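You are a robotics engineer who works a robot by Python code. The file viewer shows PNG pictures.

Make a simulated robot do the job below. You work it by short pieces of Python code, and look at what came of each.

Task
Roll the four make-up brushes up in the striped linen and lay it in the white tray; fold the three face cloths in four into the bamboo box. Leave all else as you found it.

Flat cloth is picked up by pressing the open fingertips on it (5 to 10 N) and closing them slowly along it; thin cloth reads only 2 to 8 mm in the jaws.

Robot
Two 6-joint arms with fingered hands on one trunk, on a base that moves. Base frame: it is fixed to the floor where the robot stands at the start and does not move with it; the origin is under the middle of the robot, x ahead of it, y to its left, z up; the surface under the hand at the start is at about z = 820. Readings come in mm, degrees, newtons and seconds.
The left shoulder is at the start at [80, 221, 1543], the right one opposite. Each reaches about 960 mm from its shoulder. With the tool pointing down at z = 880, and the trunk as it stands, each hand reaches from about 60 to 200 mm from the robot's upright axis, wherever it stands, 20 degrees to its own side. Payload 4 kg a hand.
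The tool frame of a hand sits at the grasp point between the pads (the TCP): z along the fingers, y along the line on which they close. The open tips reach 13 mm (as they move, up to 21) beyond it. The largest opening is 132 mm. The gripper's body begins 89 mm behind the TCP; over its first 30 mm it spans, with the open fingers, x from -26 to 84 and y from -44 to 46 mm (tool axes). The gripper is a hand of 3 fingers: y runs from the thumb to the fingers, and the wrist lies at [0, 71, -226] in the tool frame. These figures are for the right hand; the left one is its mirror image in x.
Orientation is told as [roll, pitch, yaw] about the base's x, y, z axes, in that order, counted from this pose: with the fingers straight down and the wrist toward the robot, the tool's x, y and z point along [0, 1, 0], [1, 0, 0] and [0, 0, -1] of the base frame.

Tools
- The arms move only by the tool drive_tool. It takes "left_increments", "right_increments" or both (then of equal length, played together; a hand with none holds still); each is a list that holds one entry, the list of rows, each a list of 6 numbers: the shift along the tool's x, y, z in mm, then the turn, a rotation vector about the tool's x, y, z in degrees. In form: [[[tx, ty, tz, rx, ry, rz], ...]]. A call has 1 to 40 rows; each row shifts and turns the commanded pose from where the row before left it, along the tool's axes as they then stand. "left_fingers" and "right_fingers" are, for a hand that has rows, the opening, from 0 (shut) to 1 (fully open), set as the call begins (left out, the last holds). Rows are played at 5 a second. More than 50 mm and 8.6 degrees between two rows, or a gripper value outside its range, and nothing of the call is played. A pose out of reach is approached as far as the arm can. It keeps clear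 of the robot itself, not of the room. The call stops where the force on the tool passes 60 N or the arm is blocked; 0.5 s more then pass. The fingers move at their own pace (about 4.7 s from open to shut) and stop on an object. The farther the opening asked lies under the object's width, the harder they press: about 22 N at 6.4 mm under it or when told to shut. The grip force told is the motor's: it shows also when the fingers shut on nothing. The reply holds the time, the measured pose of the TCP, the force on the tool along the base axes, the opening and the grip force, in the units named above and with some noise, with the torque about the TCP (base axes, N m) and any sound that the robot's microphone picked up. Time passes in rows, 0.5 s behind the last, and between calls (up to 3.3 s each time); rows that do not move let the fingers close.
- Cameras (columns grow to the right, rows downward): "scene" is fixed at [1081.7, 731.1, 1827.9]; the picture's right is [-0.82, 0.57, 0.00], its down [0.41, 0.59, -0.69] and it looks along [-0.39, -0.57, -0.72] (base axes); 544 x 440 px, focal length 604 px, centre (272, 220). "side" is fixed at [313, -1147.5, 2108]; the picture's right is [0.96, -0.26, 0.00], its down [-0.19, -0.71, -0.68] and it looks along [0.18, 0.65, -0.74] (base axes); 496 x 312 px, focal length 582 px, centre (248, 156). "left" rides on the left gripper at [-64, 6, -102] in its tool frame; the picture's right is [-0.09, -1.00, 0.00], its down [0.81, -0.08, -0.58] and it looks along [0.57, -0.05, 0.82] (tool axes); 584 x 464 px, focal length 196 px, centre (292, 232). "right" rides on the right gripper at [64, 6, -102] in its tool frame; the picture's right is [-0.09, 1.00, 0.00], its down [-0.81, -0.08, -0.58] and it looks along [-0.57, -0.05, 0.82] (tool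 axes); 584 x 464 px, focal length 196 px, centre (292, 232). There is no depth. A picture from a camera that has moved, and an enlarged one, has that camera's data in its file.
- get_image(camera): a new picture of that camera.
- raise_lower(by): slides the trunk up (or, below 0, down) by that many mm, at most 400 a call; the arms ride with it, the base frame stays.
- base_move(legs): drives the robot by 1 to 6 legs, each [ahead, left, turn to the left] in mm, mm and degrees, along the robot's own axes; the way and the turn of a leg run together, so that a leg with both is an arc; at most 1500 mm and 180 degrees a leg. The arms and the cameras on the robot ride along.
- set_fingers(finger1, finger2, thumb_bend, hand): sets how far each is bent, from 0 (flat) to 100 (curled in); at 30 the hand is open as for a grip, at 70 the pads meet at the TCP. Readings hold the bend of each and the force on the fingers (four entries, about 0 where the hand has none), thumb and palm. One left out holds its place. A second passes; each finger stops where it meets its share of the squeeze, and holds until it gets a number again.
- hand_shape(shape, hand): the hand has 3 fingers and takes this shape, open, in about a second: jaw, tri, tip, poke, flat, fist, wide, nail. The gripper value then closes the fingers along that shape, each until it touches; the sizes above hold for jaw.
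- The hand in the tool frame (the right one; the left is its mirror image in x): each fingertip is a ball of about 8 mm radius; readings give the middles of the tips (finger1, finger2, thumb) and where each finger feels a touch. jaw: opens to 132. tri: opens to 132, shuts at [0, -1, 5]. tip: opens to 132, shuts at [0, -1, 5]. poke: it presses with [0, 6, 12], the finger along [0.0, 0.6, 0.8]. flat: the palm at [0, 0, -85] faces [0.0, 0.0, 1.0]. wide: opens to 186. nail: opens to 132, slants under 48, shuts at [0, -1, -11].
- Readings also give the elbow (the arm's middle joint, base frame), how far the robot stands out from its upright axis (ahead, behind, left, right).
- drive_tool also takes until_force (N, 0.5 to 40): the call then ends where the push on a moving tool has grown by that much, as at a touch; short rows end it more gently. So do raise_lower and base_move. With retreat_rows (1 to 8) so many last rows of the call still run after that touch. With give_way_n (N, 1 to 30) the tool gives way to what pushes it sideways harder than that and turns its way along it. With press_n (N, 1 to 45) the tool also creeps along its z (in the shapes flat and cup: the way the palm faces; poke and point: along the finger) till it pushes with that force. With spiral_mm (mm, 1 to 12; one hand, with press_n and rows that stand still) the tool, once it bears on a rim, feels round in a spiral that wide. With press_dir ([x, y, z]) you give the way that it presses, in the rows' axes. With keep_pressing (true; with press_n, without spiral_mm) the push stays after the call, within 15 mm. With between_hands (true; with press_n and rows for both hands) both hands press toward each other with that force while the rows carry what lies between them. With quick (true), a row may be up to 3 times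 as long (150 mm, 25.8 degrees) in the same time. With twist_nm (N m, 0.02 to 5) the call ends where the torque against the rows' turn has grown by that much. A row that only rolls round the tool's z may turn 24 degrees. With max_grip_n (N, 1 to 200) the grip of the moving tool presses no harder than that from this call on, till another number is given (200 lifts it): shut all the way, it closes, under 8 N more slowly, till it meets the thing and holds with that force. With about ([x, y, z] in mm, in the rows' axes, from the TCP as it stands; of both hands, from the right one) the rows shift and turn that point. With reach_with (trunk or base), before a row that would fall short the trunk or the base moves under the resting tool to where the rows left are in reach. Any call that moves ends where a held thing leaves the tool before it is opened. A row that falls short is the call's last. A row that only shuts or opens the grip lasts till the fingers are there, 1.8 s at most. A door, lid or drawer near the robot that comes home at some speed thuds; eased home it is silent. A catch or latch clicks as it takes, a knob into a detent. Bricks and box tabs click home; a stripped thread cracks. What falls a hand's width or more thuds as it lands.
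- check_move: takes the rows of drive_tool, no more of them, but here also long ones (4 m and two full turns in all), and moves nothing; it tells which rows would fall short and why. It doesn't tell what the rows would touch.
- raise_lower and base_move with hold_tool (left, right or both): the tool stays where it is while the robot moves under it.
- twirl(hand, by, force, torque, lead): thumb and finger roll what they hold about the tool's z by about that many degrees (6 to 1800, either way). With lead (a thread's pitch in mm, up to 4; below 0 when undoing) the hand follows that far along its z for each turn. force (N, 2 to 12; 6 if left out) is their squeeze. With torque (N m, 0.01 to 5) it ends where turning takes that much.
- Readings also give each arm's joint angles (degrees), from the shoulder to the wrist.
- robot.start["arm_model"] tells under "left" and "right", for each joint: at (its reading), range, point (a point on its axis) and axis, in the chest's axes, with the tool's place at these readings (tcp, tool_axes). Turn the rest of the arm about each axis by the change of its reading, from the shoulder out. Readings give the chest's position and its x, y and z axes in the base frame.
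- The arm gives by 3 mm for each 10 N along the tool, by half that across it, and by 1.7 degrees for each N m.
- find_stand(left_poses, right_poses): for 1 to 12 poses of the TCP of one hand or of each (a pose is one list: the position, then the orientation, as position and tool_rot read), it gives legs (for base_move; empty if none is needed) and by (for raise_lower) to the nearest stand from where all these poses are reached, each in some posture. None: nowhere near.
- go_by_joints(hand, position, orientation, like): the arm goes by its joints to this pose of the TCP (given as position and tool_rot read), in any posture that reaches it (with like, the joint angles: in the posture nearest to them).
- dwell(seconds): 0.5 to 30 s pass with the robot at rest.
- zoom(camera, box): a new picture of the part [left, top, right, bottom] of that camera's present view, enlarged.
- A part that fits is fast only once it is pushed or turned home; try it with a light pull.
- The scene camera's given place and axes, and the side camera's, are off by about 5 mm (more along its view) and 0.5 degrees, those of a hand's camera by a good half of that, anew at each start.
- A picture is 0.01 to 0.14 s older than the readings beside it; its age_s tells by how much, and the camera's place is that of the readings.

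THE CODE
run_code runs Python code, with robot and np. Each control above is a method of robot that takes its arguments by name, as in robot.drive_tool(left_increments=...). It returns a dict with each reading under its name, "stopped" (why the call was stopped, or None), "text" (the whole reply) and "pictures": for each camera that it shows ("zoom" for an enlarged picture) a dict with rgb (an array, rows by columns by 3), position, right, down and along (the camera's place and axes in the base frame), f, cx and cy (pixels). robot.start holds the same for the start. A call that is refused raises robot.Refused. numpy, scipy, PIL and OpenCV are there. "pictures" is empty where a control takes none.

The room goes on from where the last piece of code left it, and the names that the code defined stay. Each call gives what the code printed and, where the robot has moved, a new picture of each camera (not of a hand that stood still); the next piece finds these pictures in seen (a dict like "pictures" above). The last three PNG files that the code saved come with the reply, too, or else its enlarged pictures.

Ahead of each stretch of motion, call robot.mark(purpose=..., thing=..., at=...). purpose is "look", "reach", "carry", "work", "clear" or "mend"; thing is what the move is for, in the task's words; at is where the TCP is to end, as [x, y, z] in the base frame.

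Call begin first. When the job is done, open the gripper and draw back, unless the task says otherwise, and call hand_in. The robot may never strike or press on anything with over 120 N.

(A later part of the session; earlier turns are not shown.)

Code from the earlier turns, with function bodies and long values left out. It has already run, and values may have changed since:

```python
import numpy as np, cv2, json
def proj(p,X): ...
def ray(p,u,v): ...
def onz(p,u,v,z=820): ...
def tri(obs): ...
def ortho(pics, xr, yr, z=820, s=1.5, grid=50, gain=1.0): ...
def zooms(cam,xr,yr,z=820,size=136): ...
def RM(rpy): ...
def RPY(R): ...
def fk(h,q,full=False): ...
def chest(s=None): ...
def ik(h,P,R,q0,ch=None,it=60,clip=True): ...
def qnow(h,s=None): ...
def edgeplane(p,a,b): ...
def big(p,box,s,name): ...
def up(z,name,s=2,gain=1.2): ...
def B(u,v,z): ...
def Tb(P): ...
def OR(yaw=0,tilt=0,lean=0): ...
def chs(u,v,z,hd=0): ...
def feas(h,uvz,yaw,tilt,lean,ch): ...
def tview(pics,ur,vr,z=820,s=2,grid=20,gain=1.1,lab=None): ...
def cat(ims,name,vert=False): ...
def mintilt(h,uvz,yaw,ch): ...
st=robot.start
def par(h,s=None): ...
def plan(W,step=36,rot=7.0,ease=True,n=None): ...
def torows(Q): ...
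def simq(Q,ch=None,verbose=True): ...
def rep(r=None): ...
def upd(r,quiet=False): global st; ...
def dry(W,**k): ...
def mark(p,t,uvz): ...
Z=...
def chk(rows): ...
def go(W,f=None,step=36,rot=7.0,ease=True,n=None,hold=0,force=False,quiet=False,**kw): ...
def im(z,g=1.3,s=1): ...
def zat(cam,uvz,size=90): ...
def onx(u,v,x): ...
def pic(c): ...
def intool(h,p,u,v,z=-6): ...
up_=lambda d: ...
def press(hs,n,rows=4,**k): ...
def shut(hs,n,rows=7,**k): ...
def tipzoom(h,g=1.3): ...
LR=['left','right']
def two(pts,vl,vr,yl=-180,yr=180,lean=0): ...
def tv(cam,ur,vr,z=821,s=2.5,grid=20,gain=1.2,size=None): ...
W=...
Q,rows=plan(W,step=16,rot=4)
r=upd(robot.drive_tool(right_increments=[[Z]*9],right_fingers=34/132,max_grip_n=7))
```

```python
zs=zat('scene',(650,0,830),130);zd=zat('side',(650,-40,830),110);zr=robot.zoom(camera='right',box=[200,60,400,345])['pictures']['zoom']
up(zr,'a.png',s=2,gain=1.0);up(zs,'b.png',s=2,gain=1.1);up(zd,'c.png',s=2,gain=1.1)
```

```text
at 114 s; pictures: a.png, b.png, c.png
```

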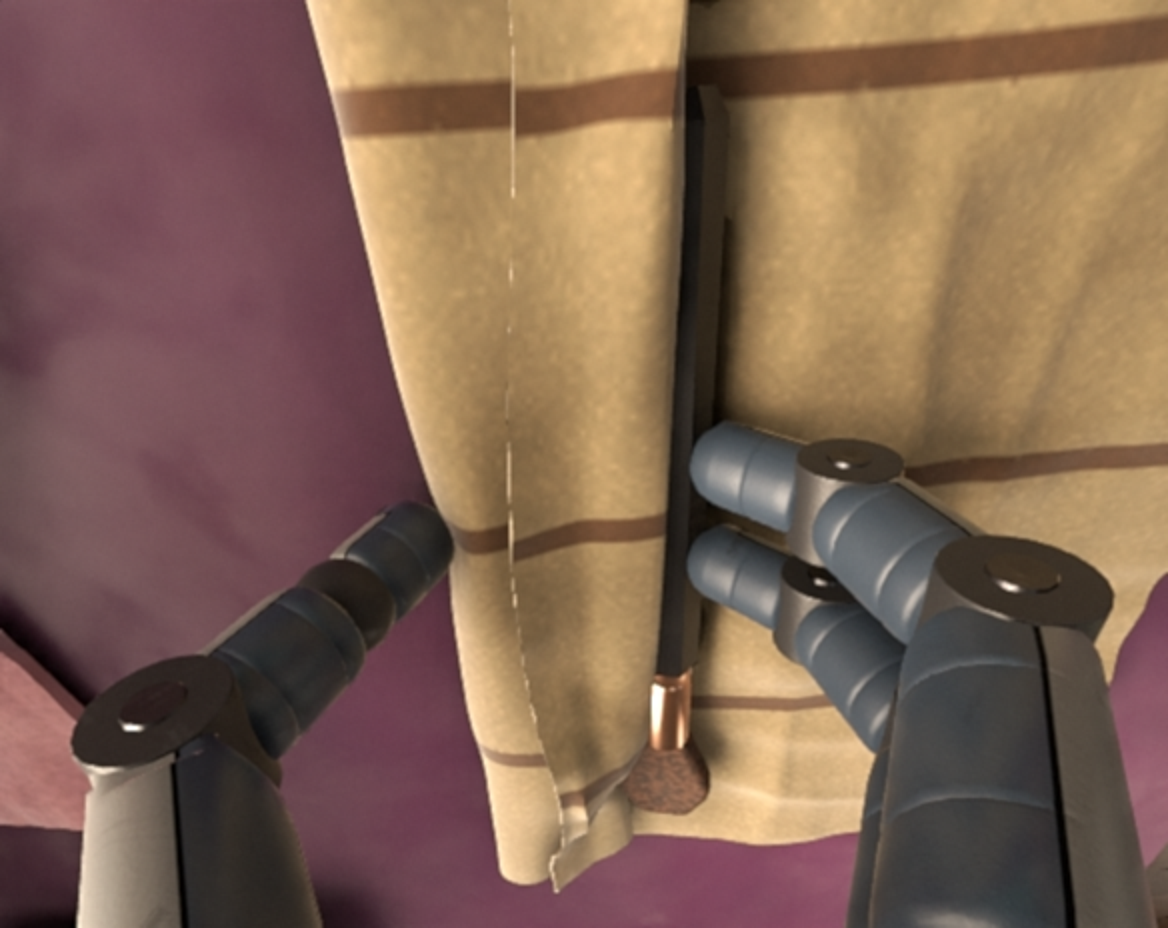

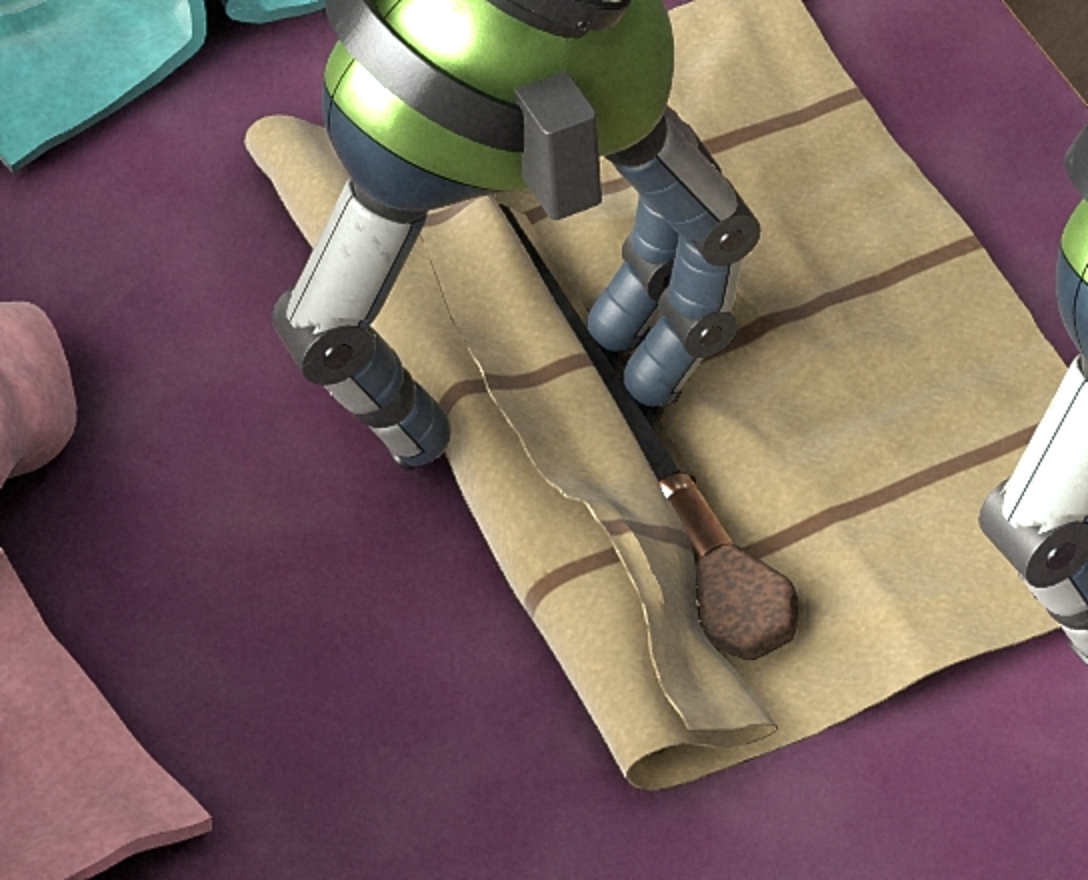

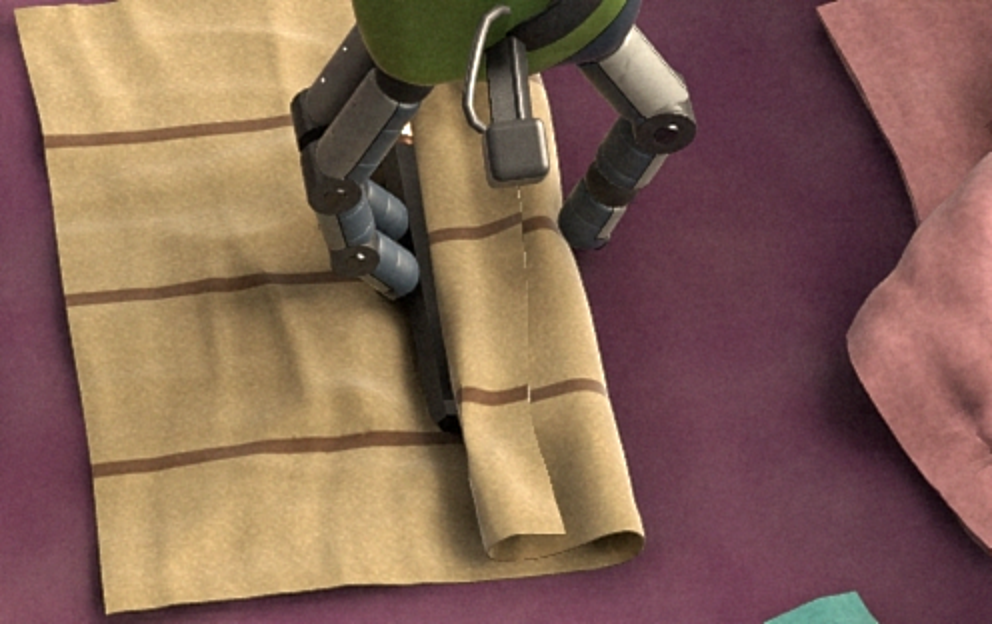

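```python
def T3(*obs):
    X,e=tri([(p,u/2,v/2) for p,u,v in obs]);return Tb(X).round(1),np.round(e,1)
print('hem edge mid',T3((zr,512,548),(zs,488,381),(zd,522,219)), T3((zs,488,381),(zd,522,219)))
print('fold mid',T3((zr,664,525),(zs,586,360),(zd,430,237)))
print('hem edge right stripe',T3((zr,513,113),(zd,529,393)))
print('base stripe at near edge',T3((zs,976,241),(zd,66,301)),T3((zs,862,95),(zd,93,471)))
print('black end',T3((zr,706,98),(zd,446,416)))
print('ferrule',T3((zr,672,680),(zs,677,482)))
```

```text
hem edge mid (array([660.4, -14.1, 845.5]), array([2.2, 0.1, 2.3])) (array([661.6, -13.5, 846.3]), array([1., 1.]))
fold mid (array([631.7, -13.2, 840.7]), array([1.7, 0.7, 1.2]))
hem edge right stripe (array([651.5, -78.9, 837.6]), array([1.8, 1.8]))
base stripe at near edge (array([513.5, -11.8, 830.2]), array([0.2, 0.2])) (array([513.3, -80.7, 827.6]), array([0.2, 0.2]))
black end (array([624.9, -78.5, 831.7]), array([1.8, 1.8]))
ferrule (array([627.8,  33.1, 834.7]), array([0.3, 0.3]))
at 114 s; pictures: none, as the robot has not moved
```

```python
r=upd(robot.drive_tool(right_increments=[[[0,0,.3,1.6,0,0]]*8+[Z]],about=[0,32,5],right_fingers=28/132,max_grip_n=7));print(r['right_fingertips'],r.get('right_touch'))
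cat([im(zat('scene',(650,0,830),130),1.3,1.3),im(zat('side',(650,-40,830),110),1.3,1.4)],'a.png')
```

```text
t 117.9 stopped: None | chest [ 150.  -13. 1572.]
  left [ 544.1  165.7  890.6 -174.8    0.3    0.2] F [-0.5, 0.4, -0.7] w 47.9 g 0.0 ff [0.0, 0.0, 0.1, 0.0, 0.0] q [-11.0, -19.0, 100.0, -16.0, -43.0, -156.0]
  right [648.6 -15.1 844.2 180.   12.7   0.2] F [-0.9, -1.1, 3.7] w 40.0 g 5.4 ff [1.9, 1.8, 0.0, 0.0, 0.1] q [-36.0, 4.0, 66.0, -53.0, -36.0, -109.0]
[[11.9, 27.9, 5.1], [-11.5, 28.2, 4.8], [0.4, -27.4, 3.2]] [[12.4, 24.3, 10.8], [-10.8, 23.7, 10.3], None]
at 118 s; pictures: scene, right, side, a.png
```

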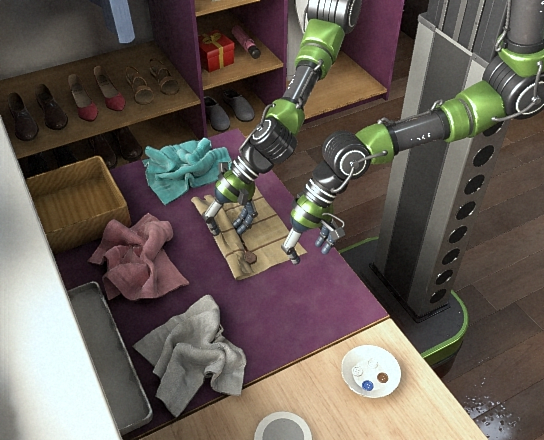

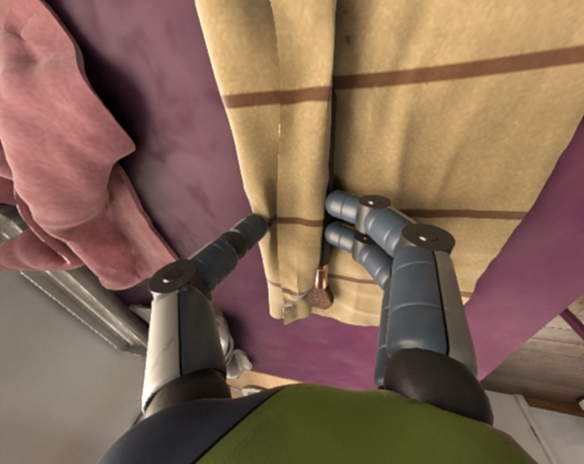

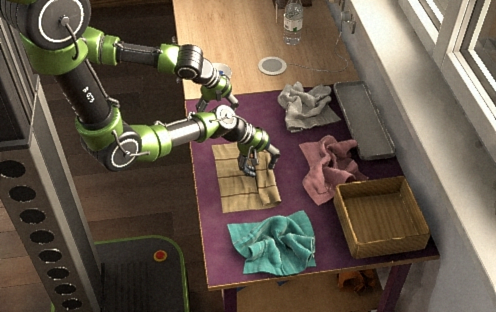

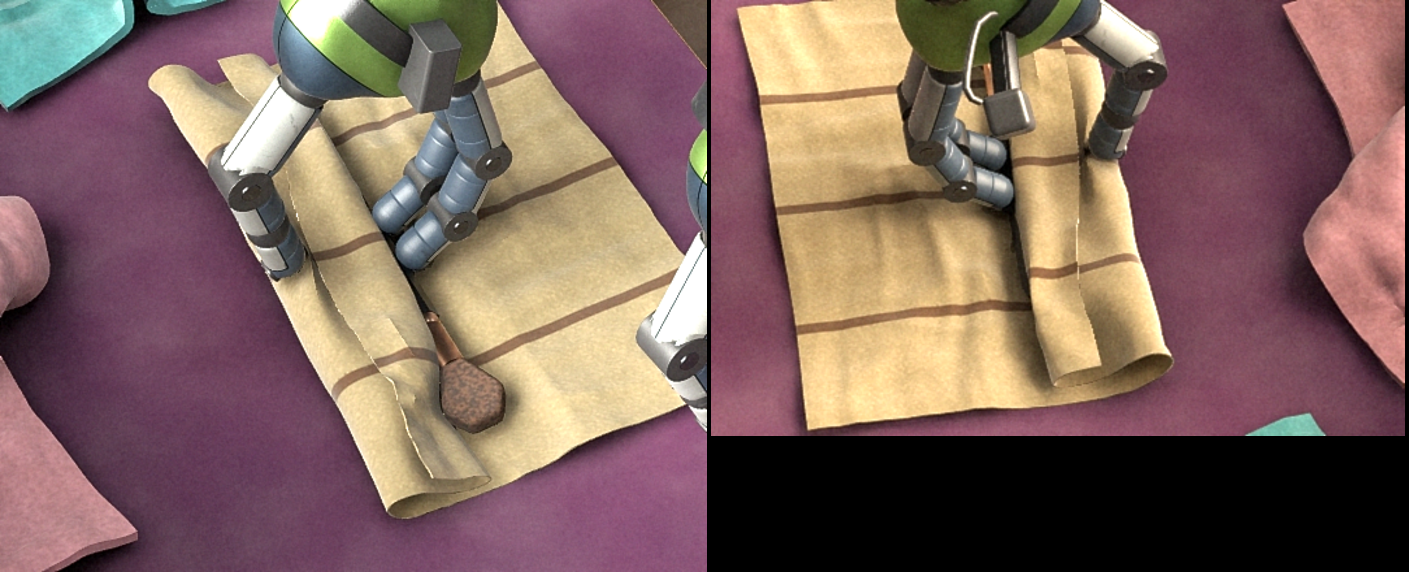

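```python
mark('work','roll the brushes up in the striped linen',(600,-15,844))
r=go({'right':[(620,-15,843.5,180,12,0)]},n=7,f={'right':40});print(r['right_fingertips'],r.get('right_touch'))
cat([im(zat('scene',(630,0,830),130),1.3,1.3),im(zat('side',(630,-40,830),110),1.3,1.4)],'a.png')
```

```text
t 119.7 stopped: None | chest [ 150.  -13. 1572.]
  left [ 544.1  165.7  890.6 -174.8    0.3    0.2] F [-0.5, 0.1, -0.4] w 47.9 g 0.0 ff [0.0, 0.1, 0.0, 0.1, 0.0] q [-11.0, -19.0, 100.0, -16.0, -43.0, -156.0]
  right [621.3 -14.5 844.7 180.   12.5   0. ] F [2.3, -1.0, 6.7] w 40.3 g 0.0 ff [0.1, 0.0, 0.1, 0.0, 0.2] q [-39.0, 0.0, 70.0, -53.0, -38.0, -108.0]
[[11.9, 27.9, 5.1], [-11.5, 28.2, 4.8], [0.0, -29.3, 3.8]] None
at 120 s; pictures: scene, right, side, a.png
```

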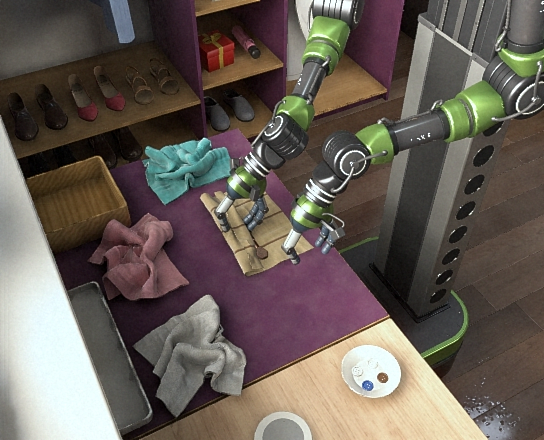

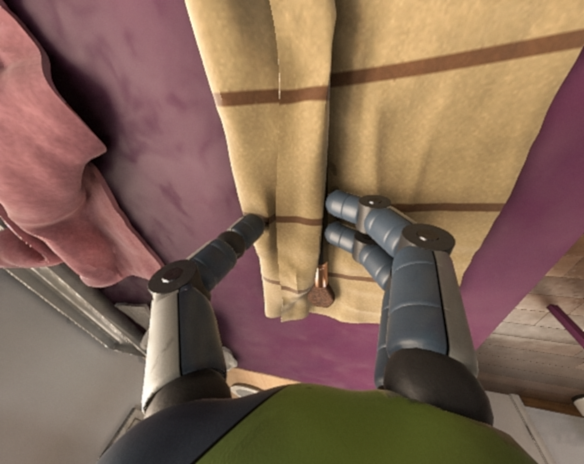

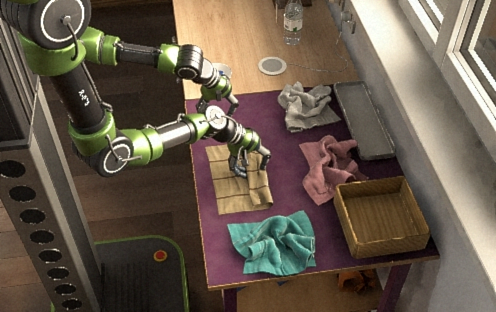

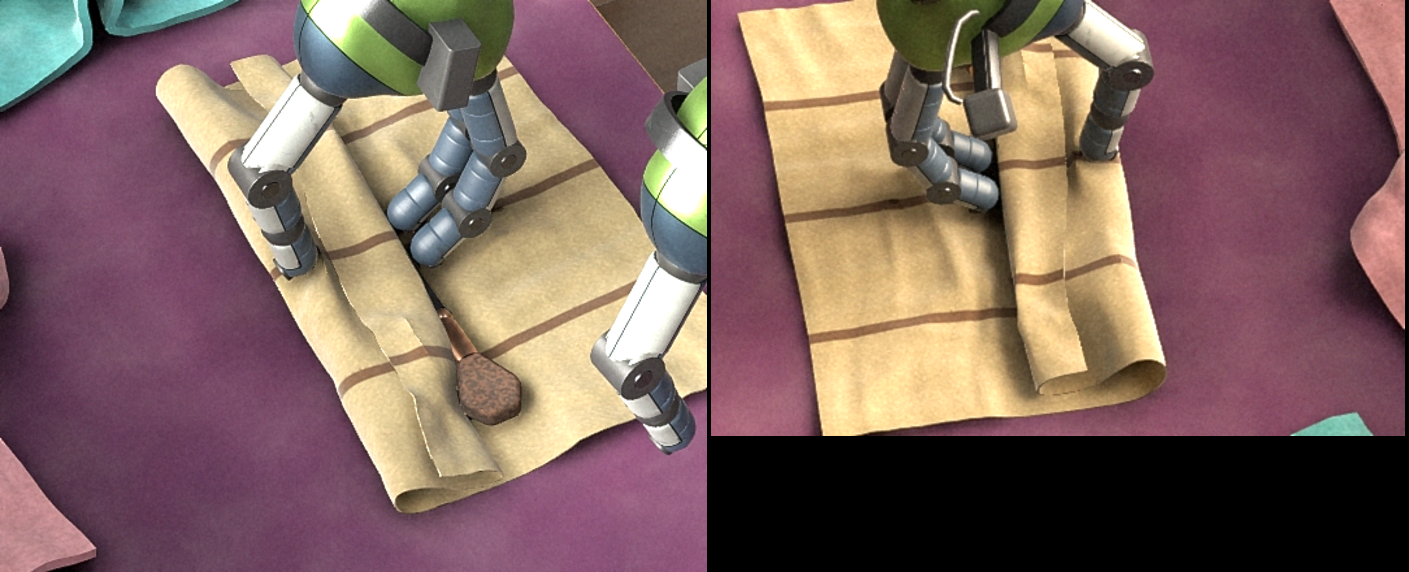

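```python
cat([tv('scene',(450,720),(-170,140),z=822,s=2.2),tv('side',(450,720),(-170,140),z=822,s=2.2)],'a.png')
cat([tv('left',(450,720),(-60,160),z=822,s=2.5,grid=10),tv('right',(450,720),(-160,100),z=822,s=2.5,grid=10)],'b.png')
```

```text
at 120 s; pictures: a.png, b.png
```

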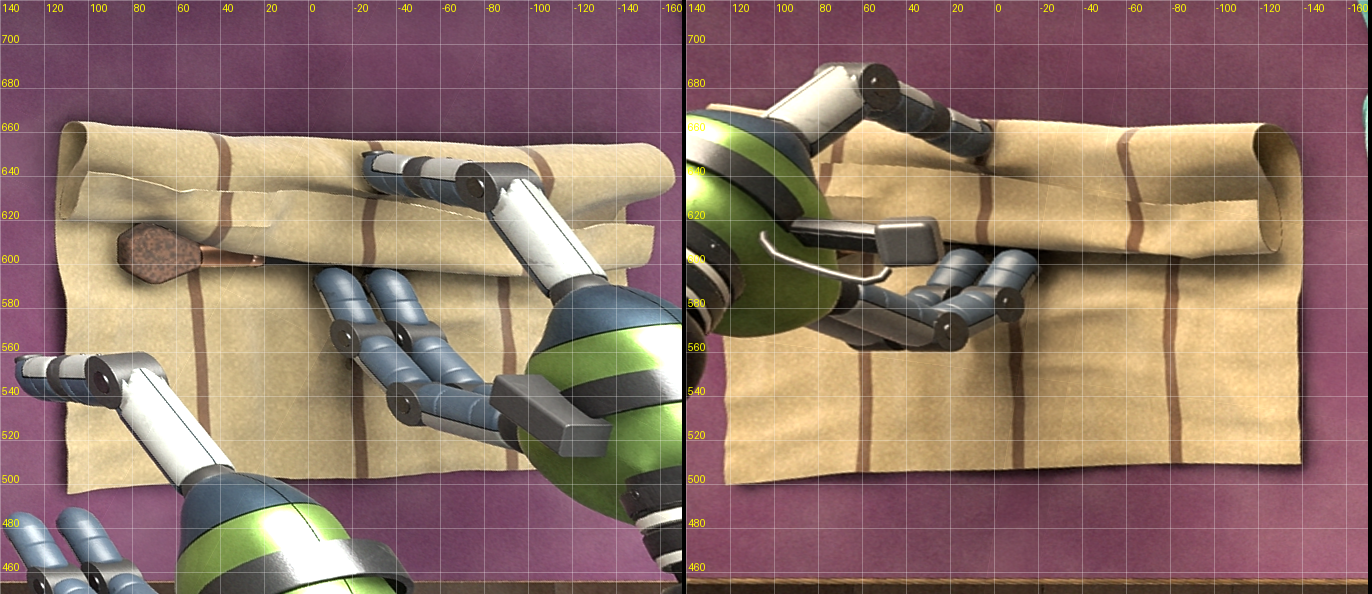

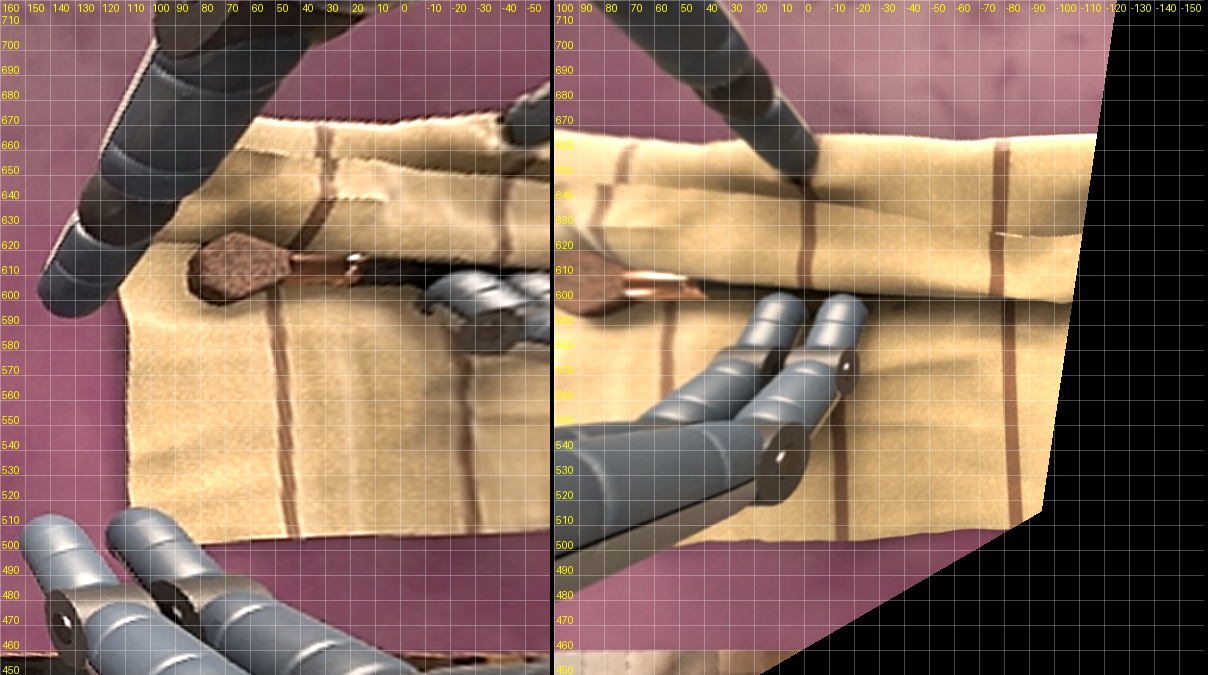

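```python
mark('reach','near edge of the striped linen',(533,-90,836))
W={'right':[(621,-17,864,180,10,0),(575,-65,872,180,4,0),(534,-90,858,180,0,0),(533,-90,848,180,0,0)],
   'left':[(543,163,889,-175,0,0),(535,115,876,-178,0,0),(527,66,858,-180,0,0),(526.5,65,848,-180,0,0)]}
r=go(W,step=16,rot=4,f={'right':27,'left':27},max_grip_n=200);print(r['left_fingertips'],r['right_fingertips'])
cat([tv('left',(470,690),(-30,130),z=821.5,s=3,grid=10),tv('right',(470,690),(-160,0),z=821.5,s=3,grid=10)],'a.png')
```

```text
t 123.1 stopped: None | chest [ 151.  -14. 1572.]
  left [ 527.3   64.4  847.5 -179.7   -0.2    0.2] F [-0.3, 0.0, 0.0] w 26.3 g 0.0 ff [0.1, 0.1, 0.0, 0.0, 0.0] q [-32.0, -14.0, 89.0, -30.0, -44.0, -131.0]
  right [531.2 -90.9 846.6 180.1  -0.3  -0.2] F [0.7, -0.2, 0.2] w 28.1 g 0.0 ff [0.1, 0.0, 0.0, 0.0, 0.0] q [-32.0, -13.0, 88.0, -30.0, -44.0, -132.0]
[[-11.6, 21.4, 4.4], [12.4, 21.7, 5.4], [-0.4, -22.7, 4.1]] [[12.1, 21.1, 5.5], [-11.9, 21.6, 5.0], [-0.5, -22.7, 4.1]]
at 123 s; pictures: scene, right, left, side, a.png
```

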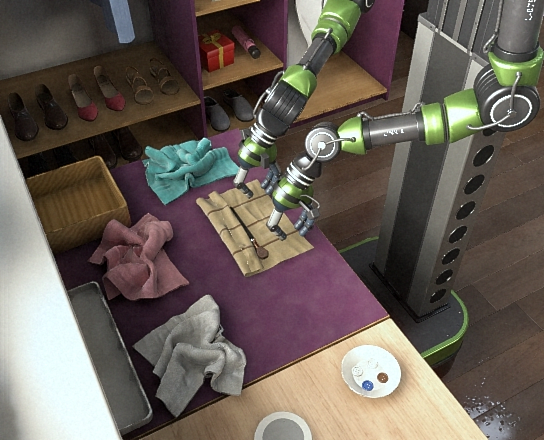

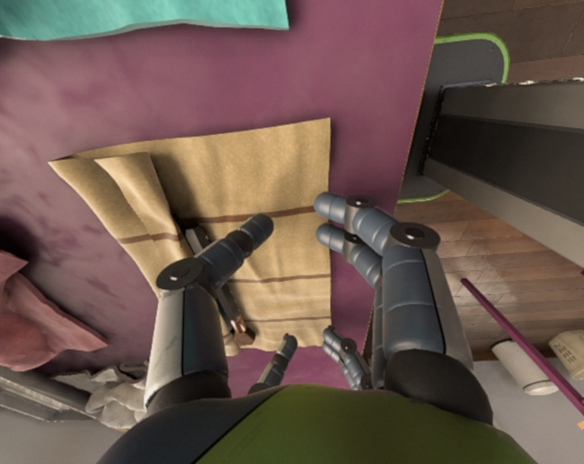

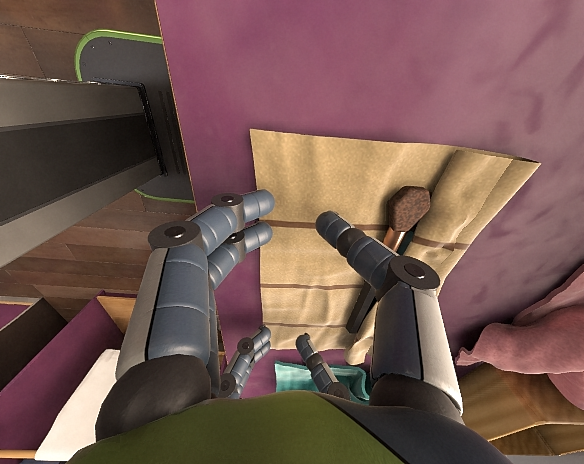

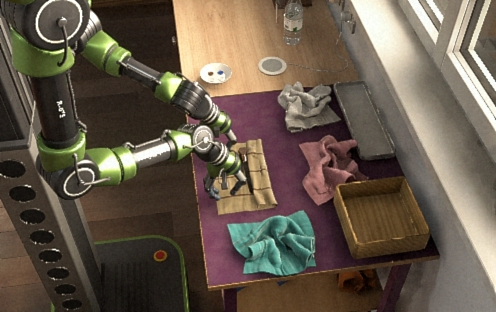

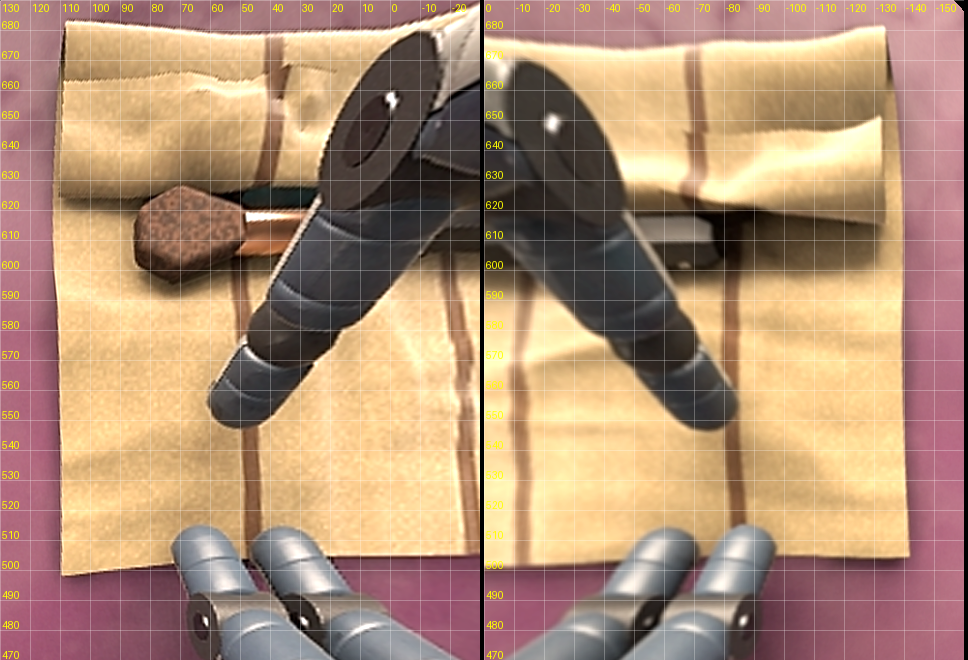

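```python
r=go({'left':[(525.5,65,837,-180,0,0)],'right':[(532.5,-90,837,180,0,0)]},step=8,quiet=True)
r=press(LR,7,rows=2)
r=shut(LR,7,rows=5)
cat([tipzoom('left'),tipzoom('right')],'a.png')
cat([tv('left',(470,690),(-30,130),z=826,s=3,grid=10),tv('right',(470,690),(-160,0),z=826,s=3,grid=10)],'b.png')
```

```text
t 125.4 stopped: None | chest [ 150.  -14. 1572.]
  left [ 525.4   65.2  834.7 -180.2    0.2   -0.1] F [-1.6, 1.0, 5.8] w 27.4 g 0.2 ff [0.0, 0.1, 0.1, 0.1, 0.1] q [-32.0, -14.0, 86.0, -31.0, -41.0, -130.0]
  right [532.4 -90.1 834.5 180.1  -0.1  -0.1] F [0.5, -0.5, 7.2] w 28.1 g 0.0 ff [0.0, 0.0, 0.0, 0.0, 0.0] q [-32.0, -12.0, 85.0, -31.0, -42.0, -131.0]
t 128.3 stopped: None | chest [ 150.  -14. 1572.]
  left [ 526.9   64.2  835.3 -180.2    0.5   -0.2] F [-0.7, 0.1, 6.9] w 0.0 g 22.3 ff [0.0, 0.0, 0.0, 0.0, 0.1] q [-32.0, -13.0, 86.0, -31.0, -41.0, -130.0]
  right [532.6 -89.3 834.5 180.1  -0.1  -0.2] F [1.0, 0.2, 6.6] w 0.0 g 22.4 ff [0.1, 0.0, 0.0, 0.0, 0.0] q [-32.0, -12.0, 85.0, -31.0, -42.0, -131.0]
at 128 s; pictures: scene, right, left, side, a.png, b.png
```

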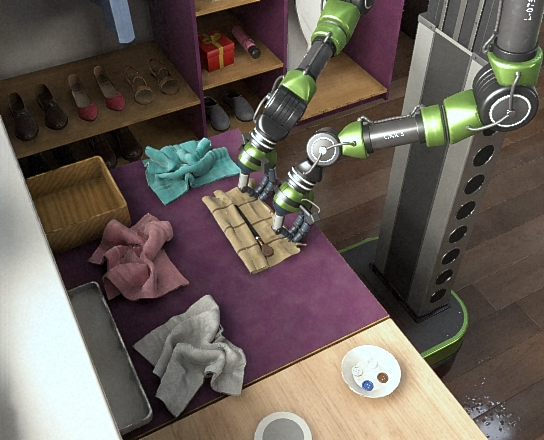

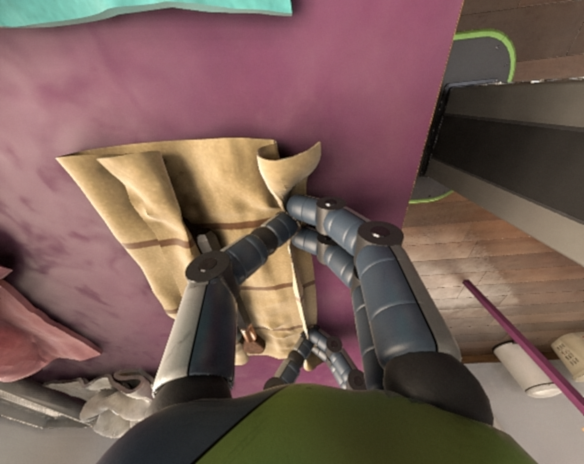

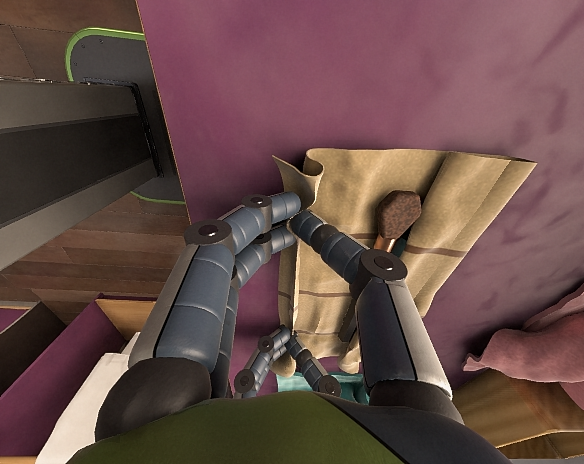

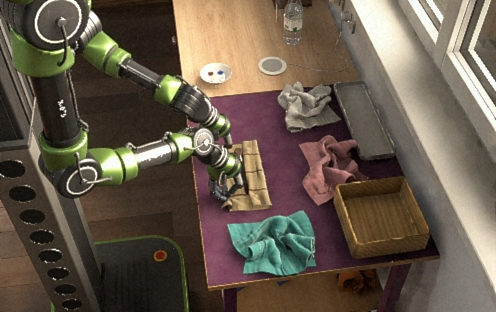

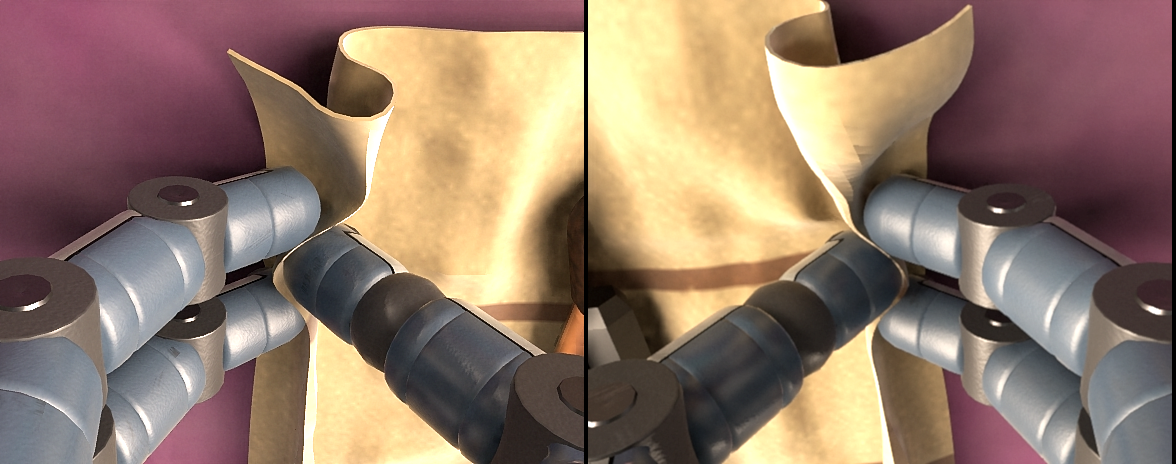

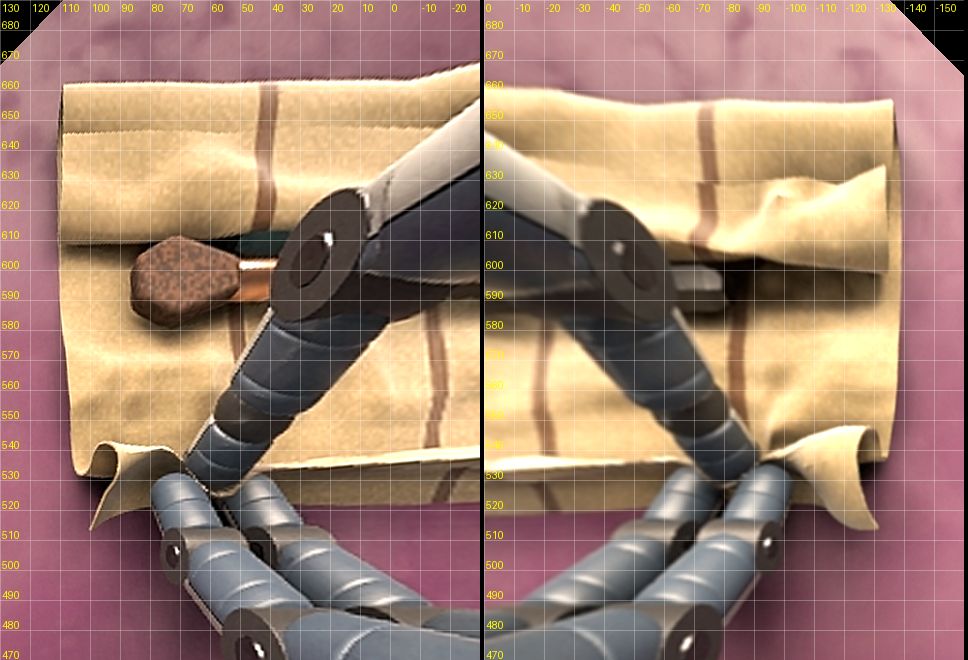

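```python
mark('mend','first flap of the striped linen over all four brushes',(622,-75,850))
rows=[[0,0,0,0,0,0]]+[[0,3,0,0,0,0]]*5+[Z]
r=upd(robot.drive_tool(left_increments=[rows],right_increments=[rows],left_fingers=24/132,right_fingers=24/132,press_n=4))
for dv in [60,65,70,75]:
    W={'left':[(540,60,868,-180,0,0),(620,-14+dv,850,-180,0,0)],'right':[(545,-88,868,180,0,0),(620,-14-dv,850,180,0,0)]}
    Q,rw=plan(W,step=20);print(dv,chk(rw).split('\n')[0][:200])
cat([tv('left',(470,690),(-60,130),z=835,s=3,grid=10),tv('right',(470,690),(-160,30),z=835,s=3,grid=10)],'b.png')
```

```text
t 131.4 stopped: None | chest [ 149.  -14. 1572.]
  left [ 511.1   64.6  835.3 -180.2    0.2   -0.1] F [-0.4, -0.5, 5.5] w 23.4 g 0.1 ff [0.0, 0.0, 0.0, 0.1, 0.1] q [-34.0, -15.0, 88.0, -32.0, -42.0, -128.0]
  right [517.4 -89.5 835.  180.1  -0.2  -0.1] F [0.5, 0.0, 6.1] w 24.1 g 0.2 ff [0.0, 0.0, 0.1, 0.0, 0.1] q [-34.0, -14.0, 86.0, -32.0, -42.0, -128.0]
60 every row is in reach
65 every row is in reach
70 every row is in reach
75 every row is in reach
at 131 s; pictures: scene, right, left, side, b.png
```

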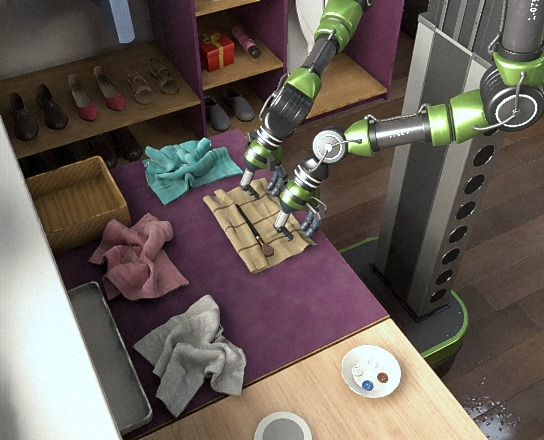

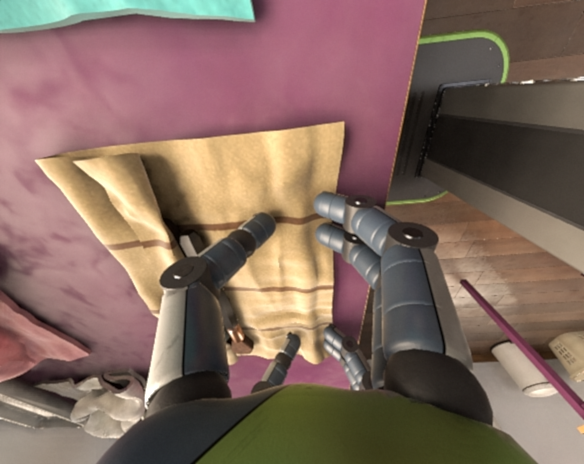

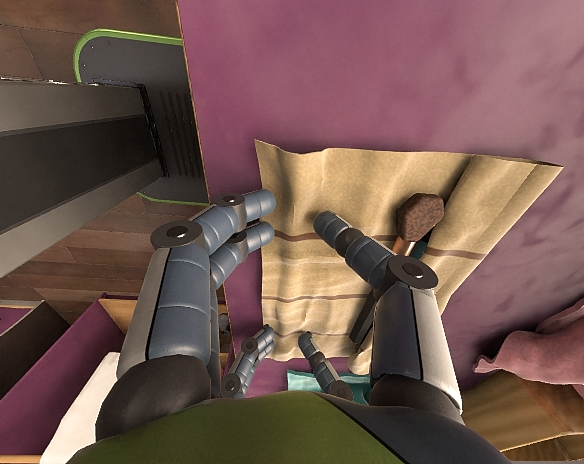

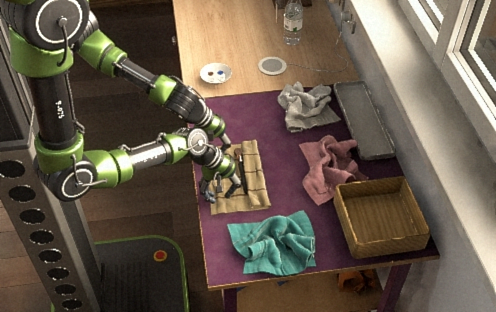

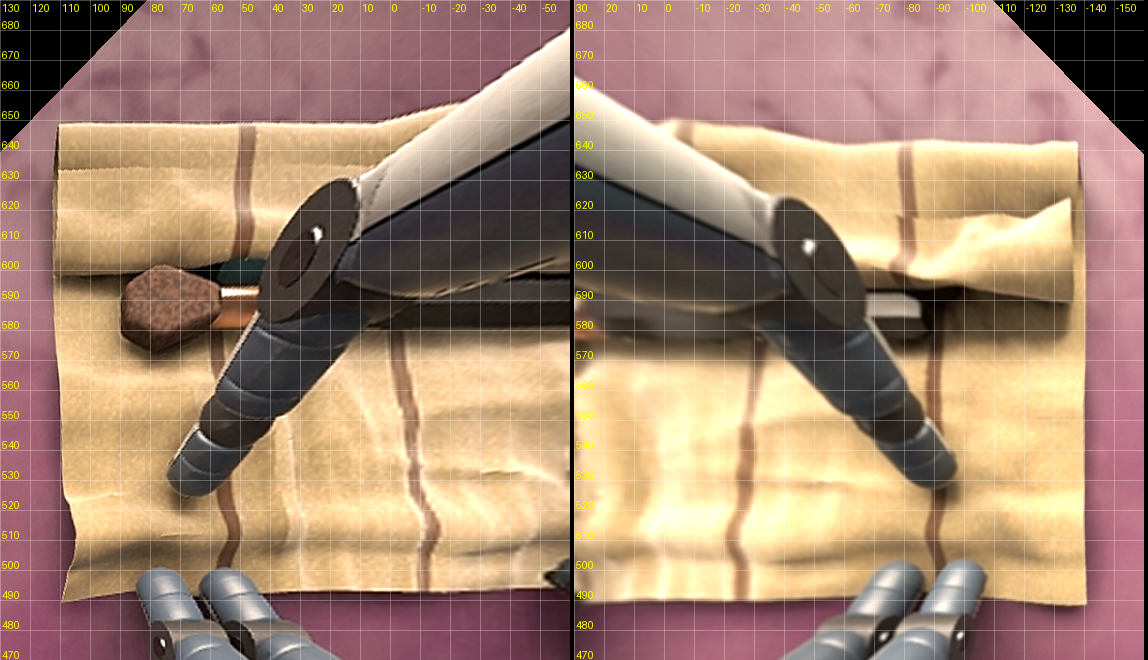

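```python
W={'left':[(514,64,856,-180,0,0),(570,56,872,-180,0,-2),(617,48,868,-180,0,-3),(618,48,861,-180,0,-3)],'right':[(520,-89,856,180,0,0),(570,-83,872,180,0,2),(615,-76,868,180,0,3),(616,-76,861,180,0,3)]}
r=go(W,step=20)
cat([tv('left',(550,690),(-40,130),z=838,s=3.4,grid=10),tv('right',(550,690),(-160,10),z=838,s=3.4,grid=10)],'b.png')
cat([im(zat('scene',(620,0,830),130),1.3,1.3),im(zat('side',(620,-40,830),110),1.3,1.4)],'a.png')
```

```text
t 133.8 stopped: None | chest [ 152.  -14. 1572.]
  left [ 617.6   48.7  858.  -180.1   -0.2   -3.1] F [-1.3, 0.3, -0.4] w 23.4 g 0.0 ff [0.1, 0.0, 0.0, 0.0, 0.1] q [-25.0, -2.0, 80.0, -20.0, -41.0, -143.0]
  right [616.2 -77.1 858.4 179.8  -0.2   3.2] F [0.4, -0.4, 0.5] w 22.7 g 0.1 ff [0.1, 0.0, 0.1, 0.0, 0.0] q [-25.0, -2.0, 80.0, -21.0, -41.0, -143.0]
at 134 s; pictures: scene, right, left, side, b.png, a.png
```

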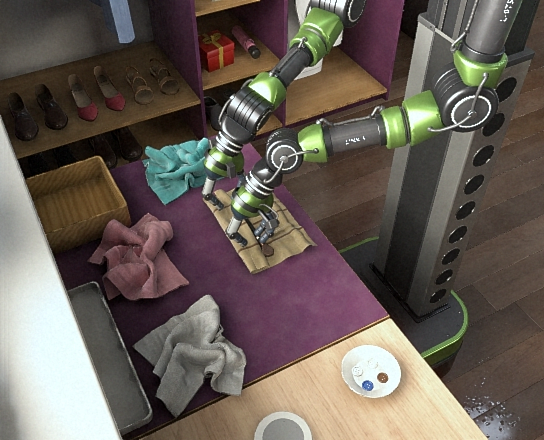

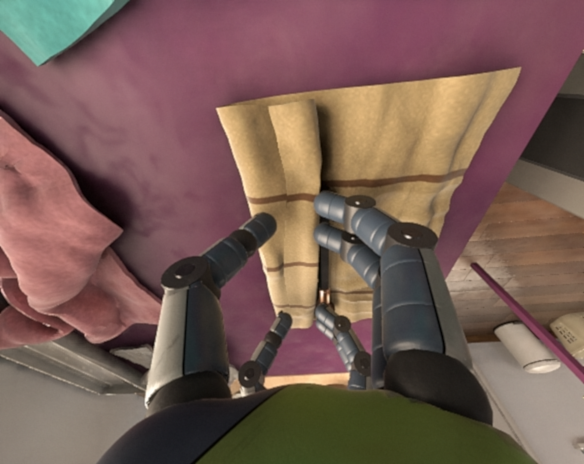

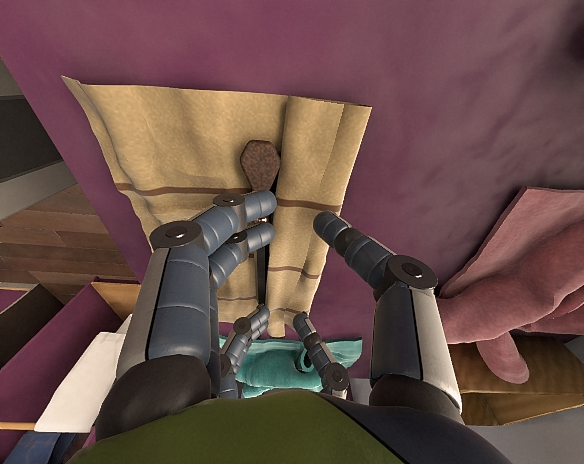

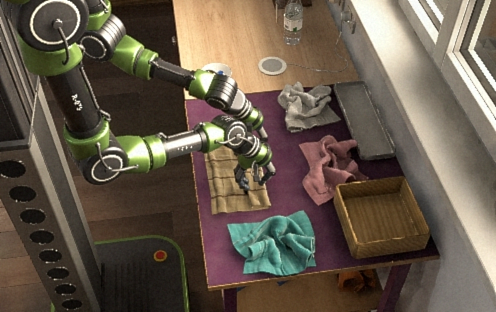

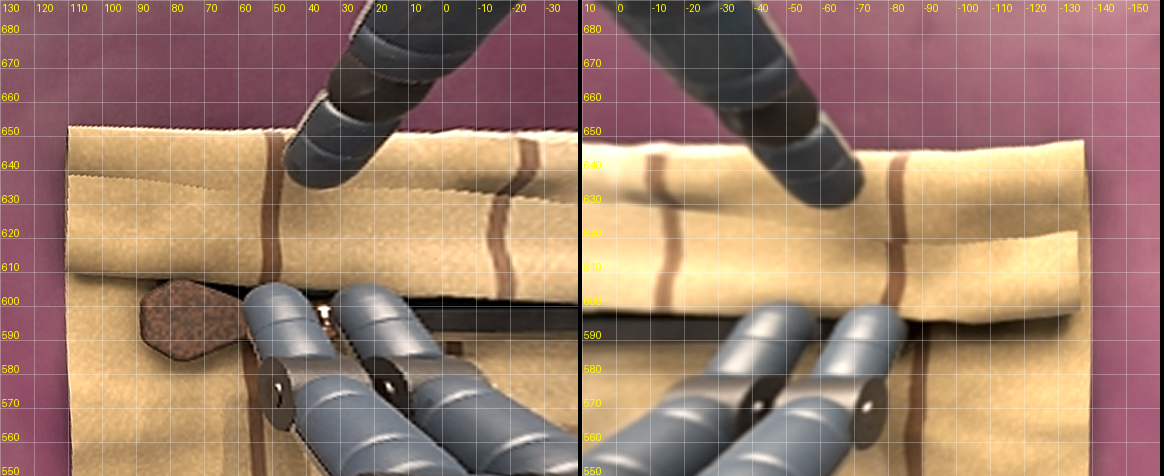

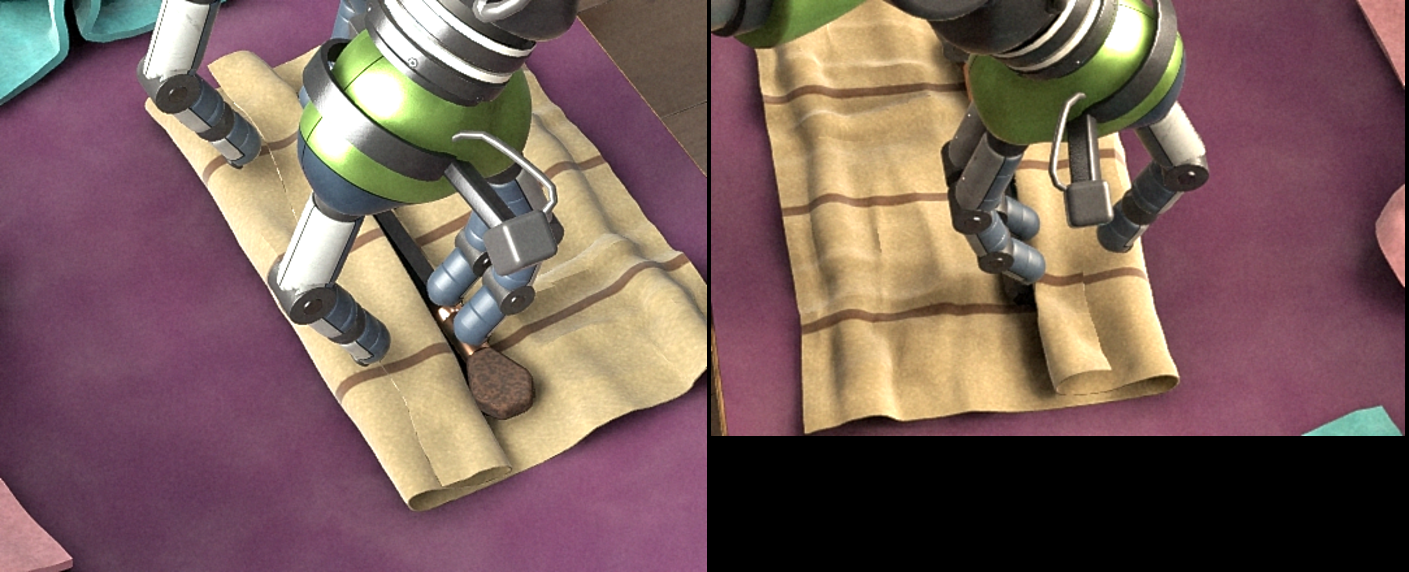

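```python
r=go({'left':[(621,48,852,-180,0,-3)],'right':[(619,-77,852,180,0,3)]},step=6,quiet=True)
r=press(LR,3,rows=3)
r=shut(LR,3,rows=5);print(r['left_fingertips'],r['right_fingertips'],r.get('left_touch'),r.get('right_touch'))
cat([tipzoom('left'),tipzoom('right')],'b.png')
cat([im(zat('scene',(620,0,830),130),1.3,1.3),im(zat('side',(620,-40,830),110),1.3,1.4)],'a.png')
```

```text
t 135.9 stopped: None | chest [ 151.  -14. 1572.]
  left [ 621.    47.7  848.1 -180.1   -0.1   -3.1] F [-0.7, 0.9, 0.7] w 23.4 g 0.0 ff [0.0, 0.0, 0.1, 0.0, 0.3] q [-24.0, -1.0, 77.0, -21.0, -39.0, -142.0]
  right [619.5 -76.4 849.2 179.8   0.3   3. ] F [0.5, 0.3, 1.4] w 23.0 g 0.1 ff [0.0, 0.0, 0.0, 0.0, 1.2] q [-25.0, -2.0, 77.0, -22.0, -39.0, -141.0]
t 139.2 stopped: None | chest [ 151.  -14. 1572.]
  left [ 621.3   47.1  847.4 -180.1   -0.1   -3.1] F [-1.3, -1.2, 3.2] w 0.0 g 17.8 ff [0.0, 0.1, 0.0, 0.0, 0.0] q [-24.0, -1.0, 76.0, -21.0, -39.0, -142.0]
  right [618.7 -76.7 849.5 179.8   0.3   3. ] F [0.6, 2.0, 2.4] w 0.0 g 21.9 ff [0.0, 0.0, 0.1, 0.1, 0.0] q [-25.0, -2.0, 77.0, -22.0, -39.0, -141.0]
[[-12.4, 4.1, 6.0], [12.5, 4.7, 6.0], [0.2, -6.0, 4.8]] [[11.8, 1.6, 5.4], [-12.1, 0.9, 4.9], [0.1, -1.9, 3.0]] None None
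at 139 s; pictures: scene, right, left, side, b.png, a.png
```

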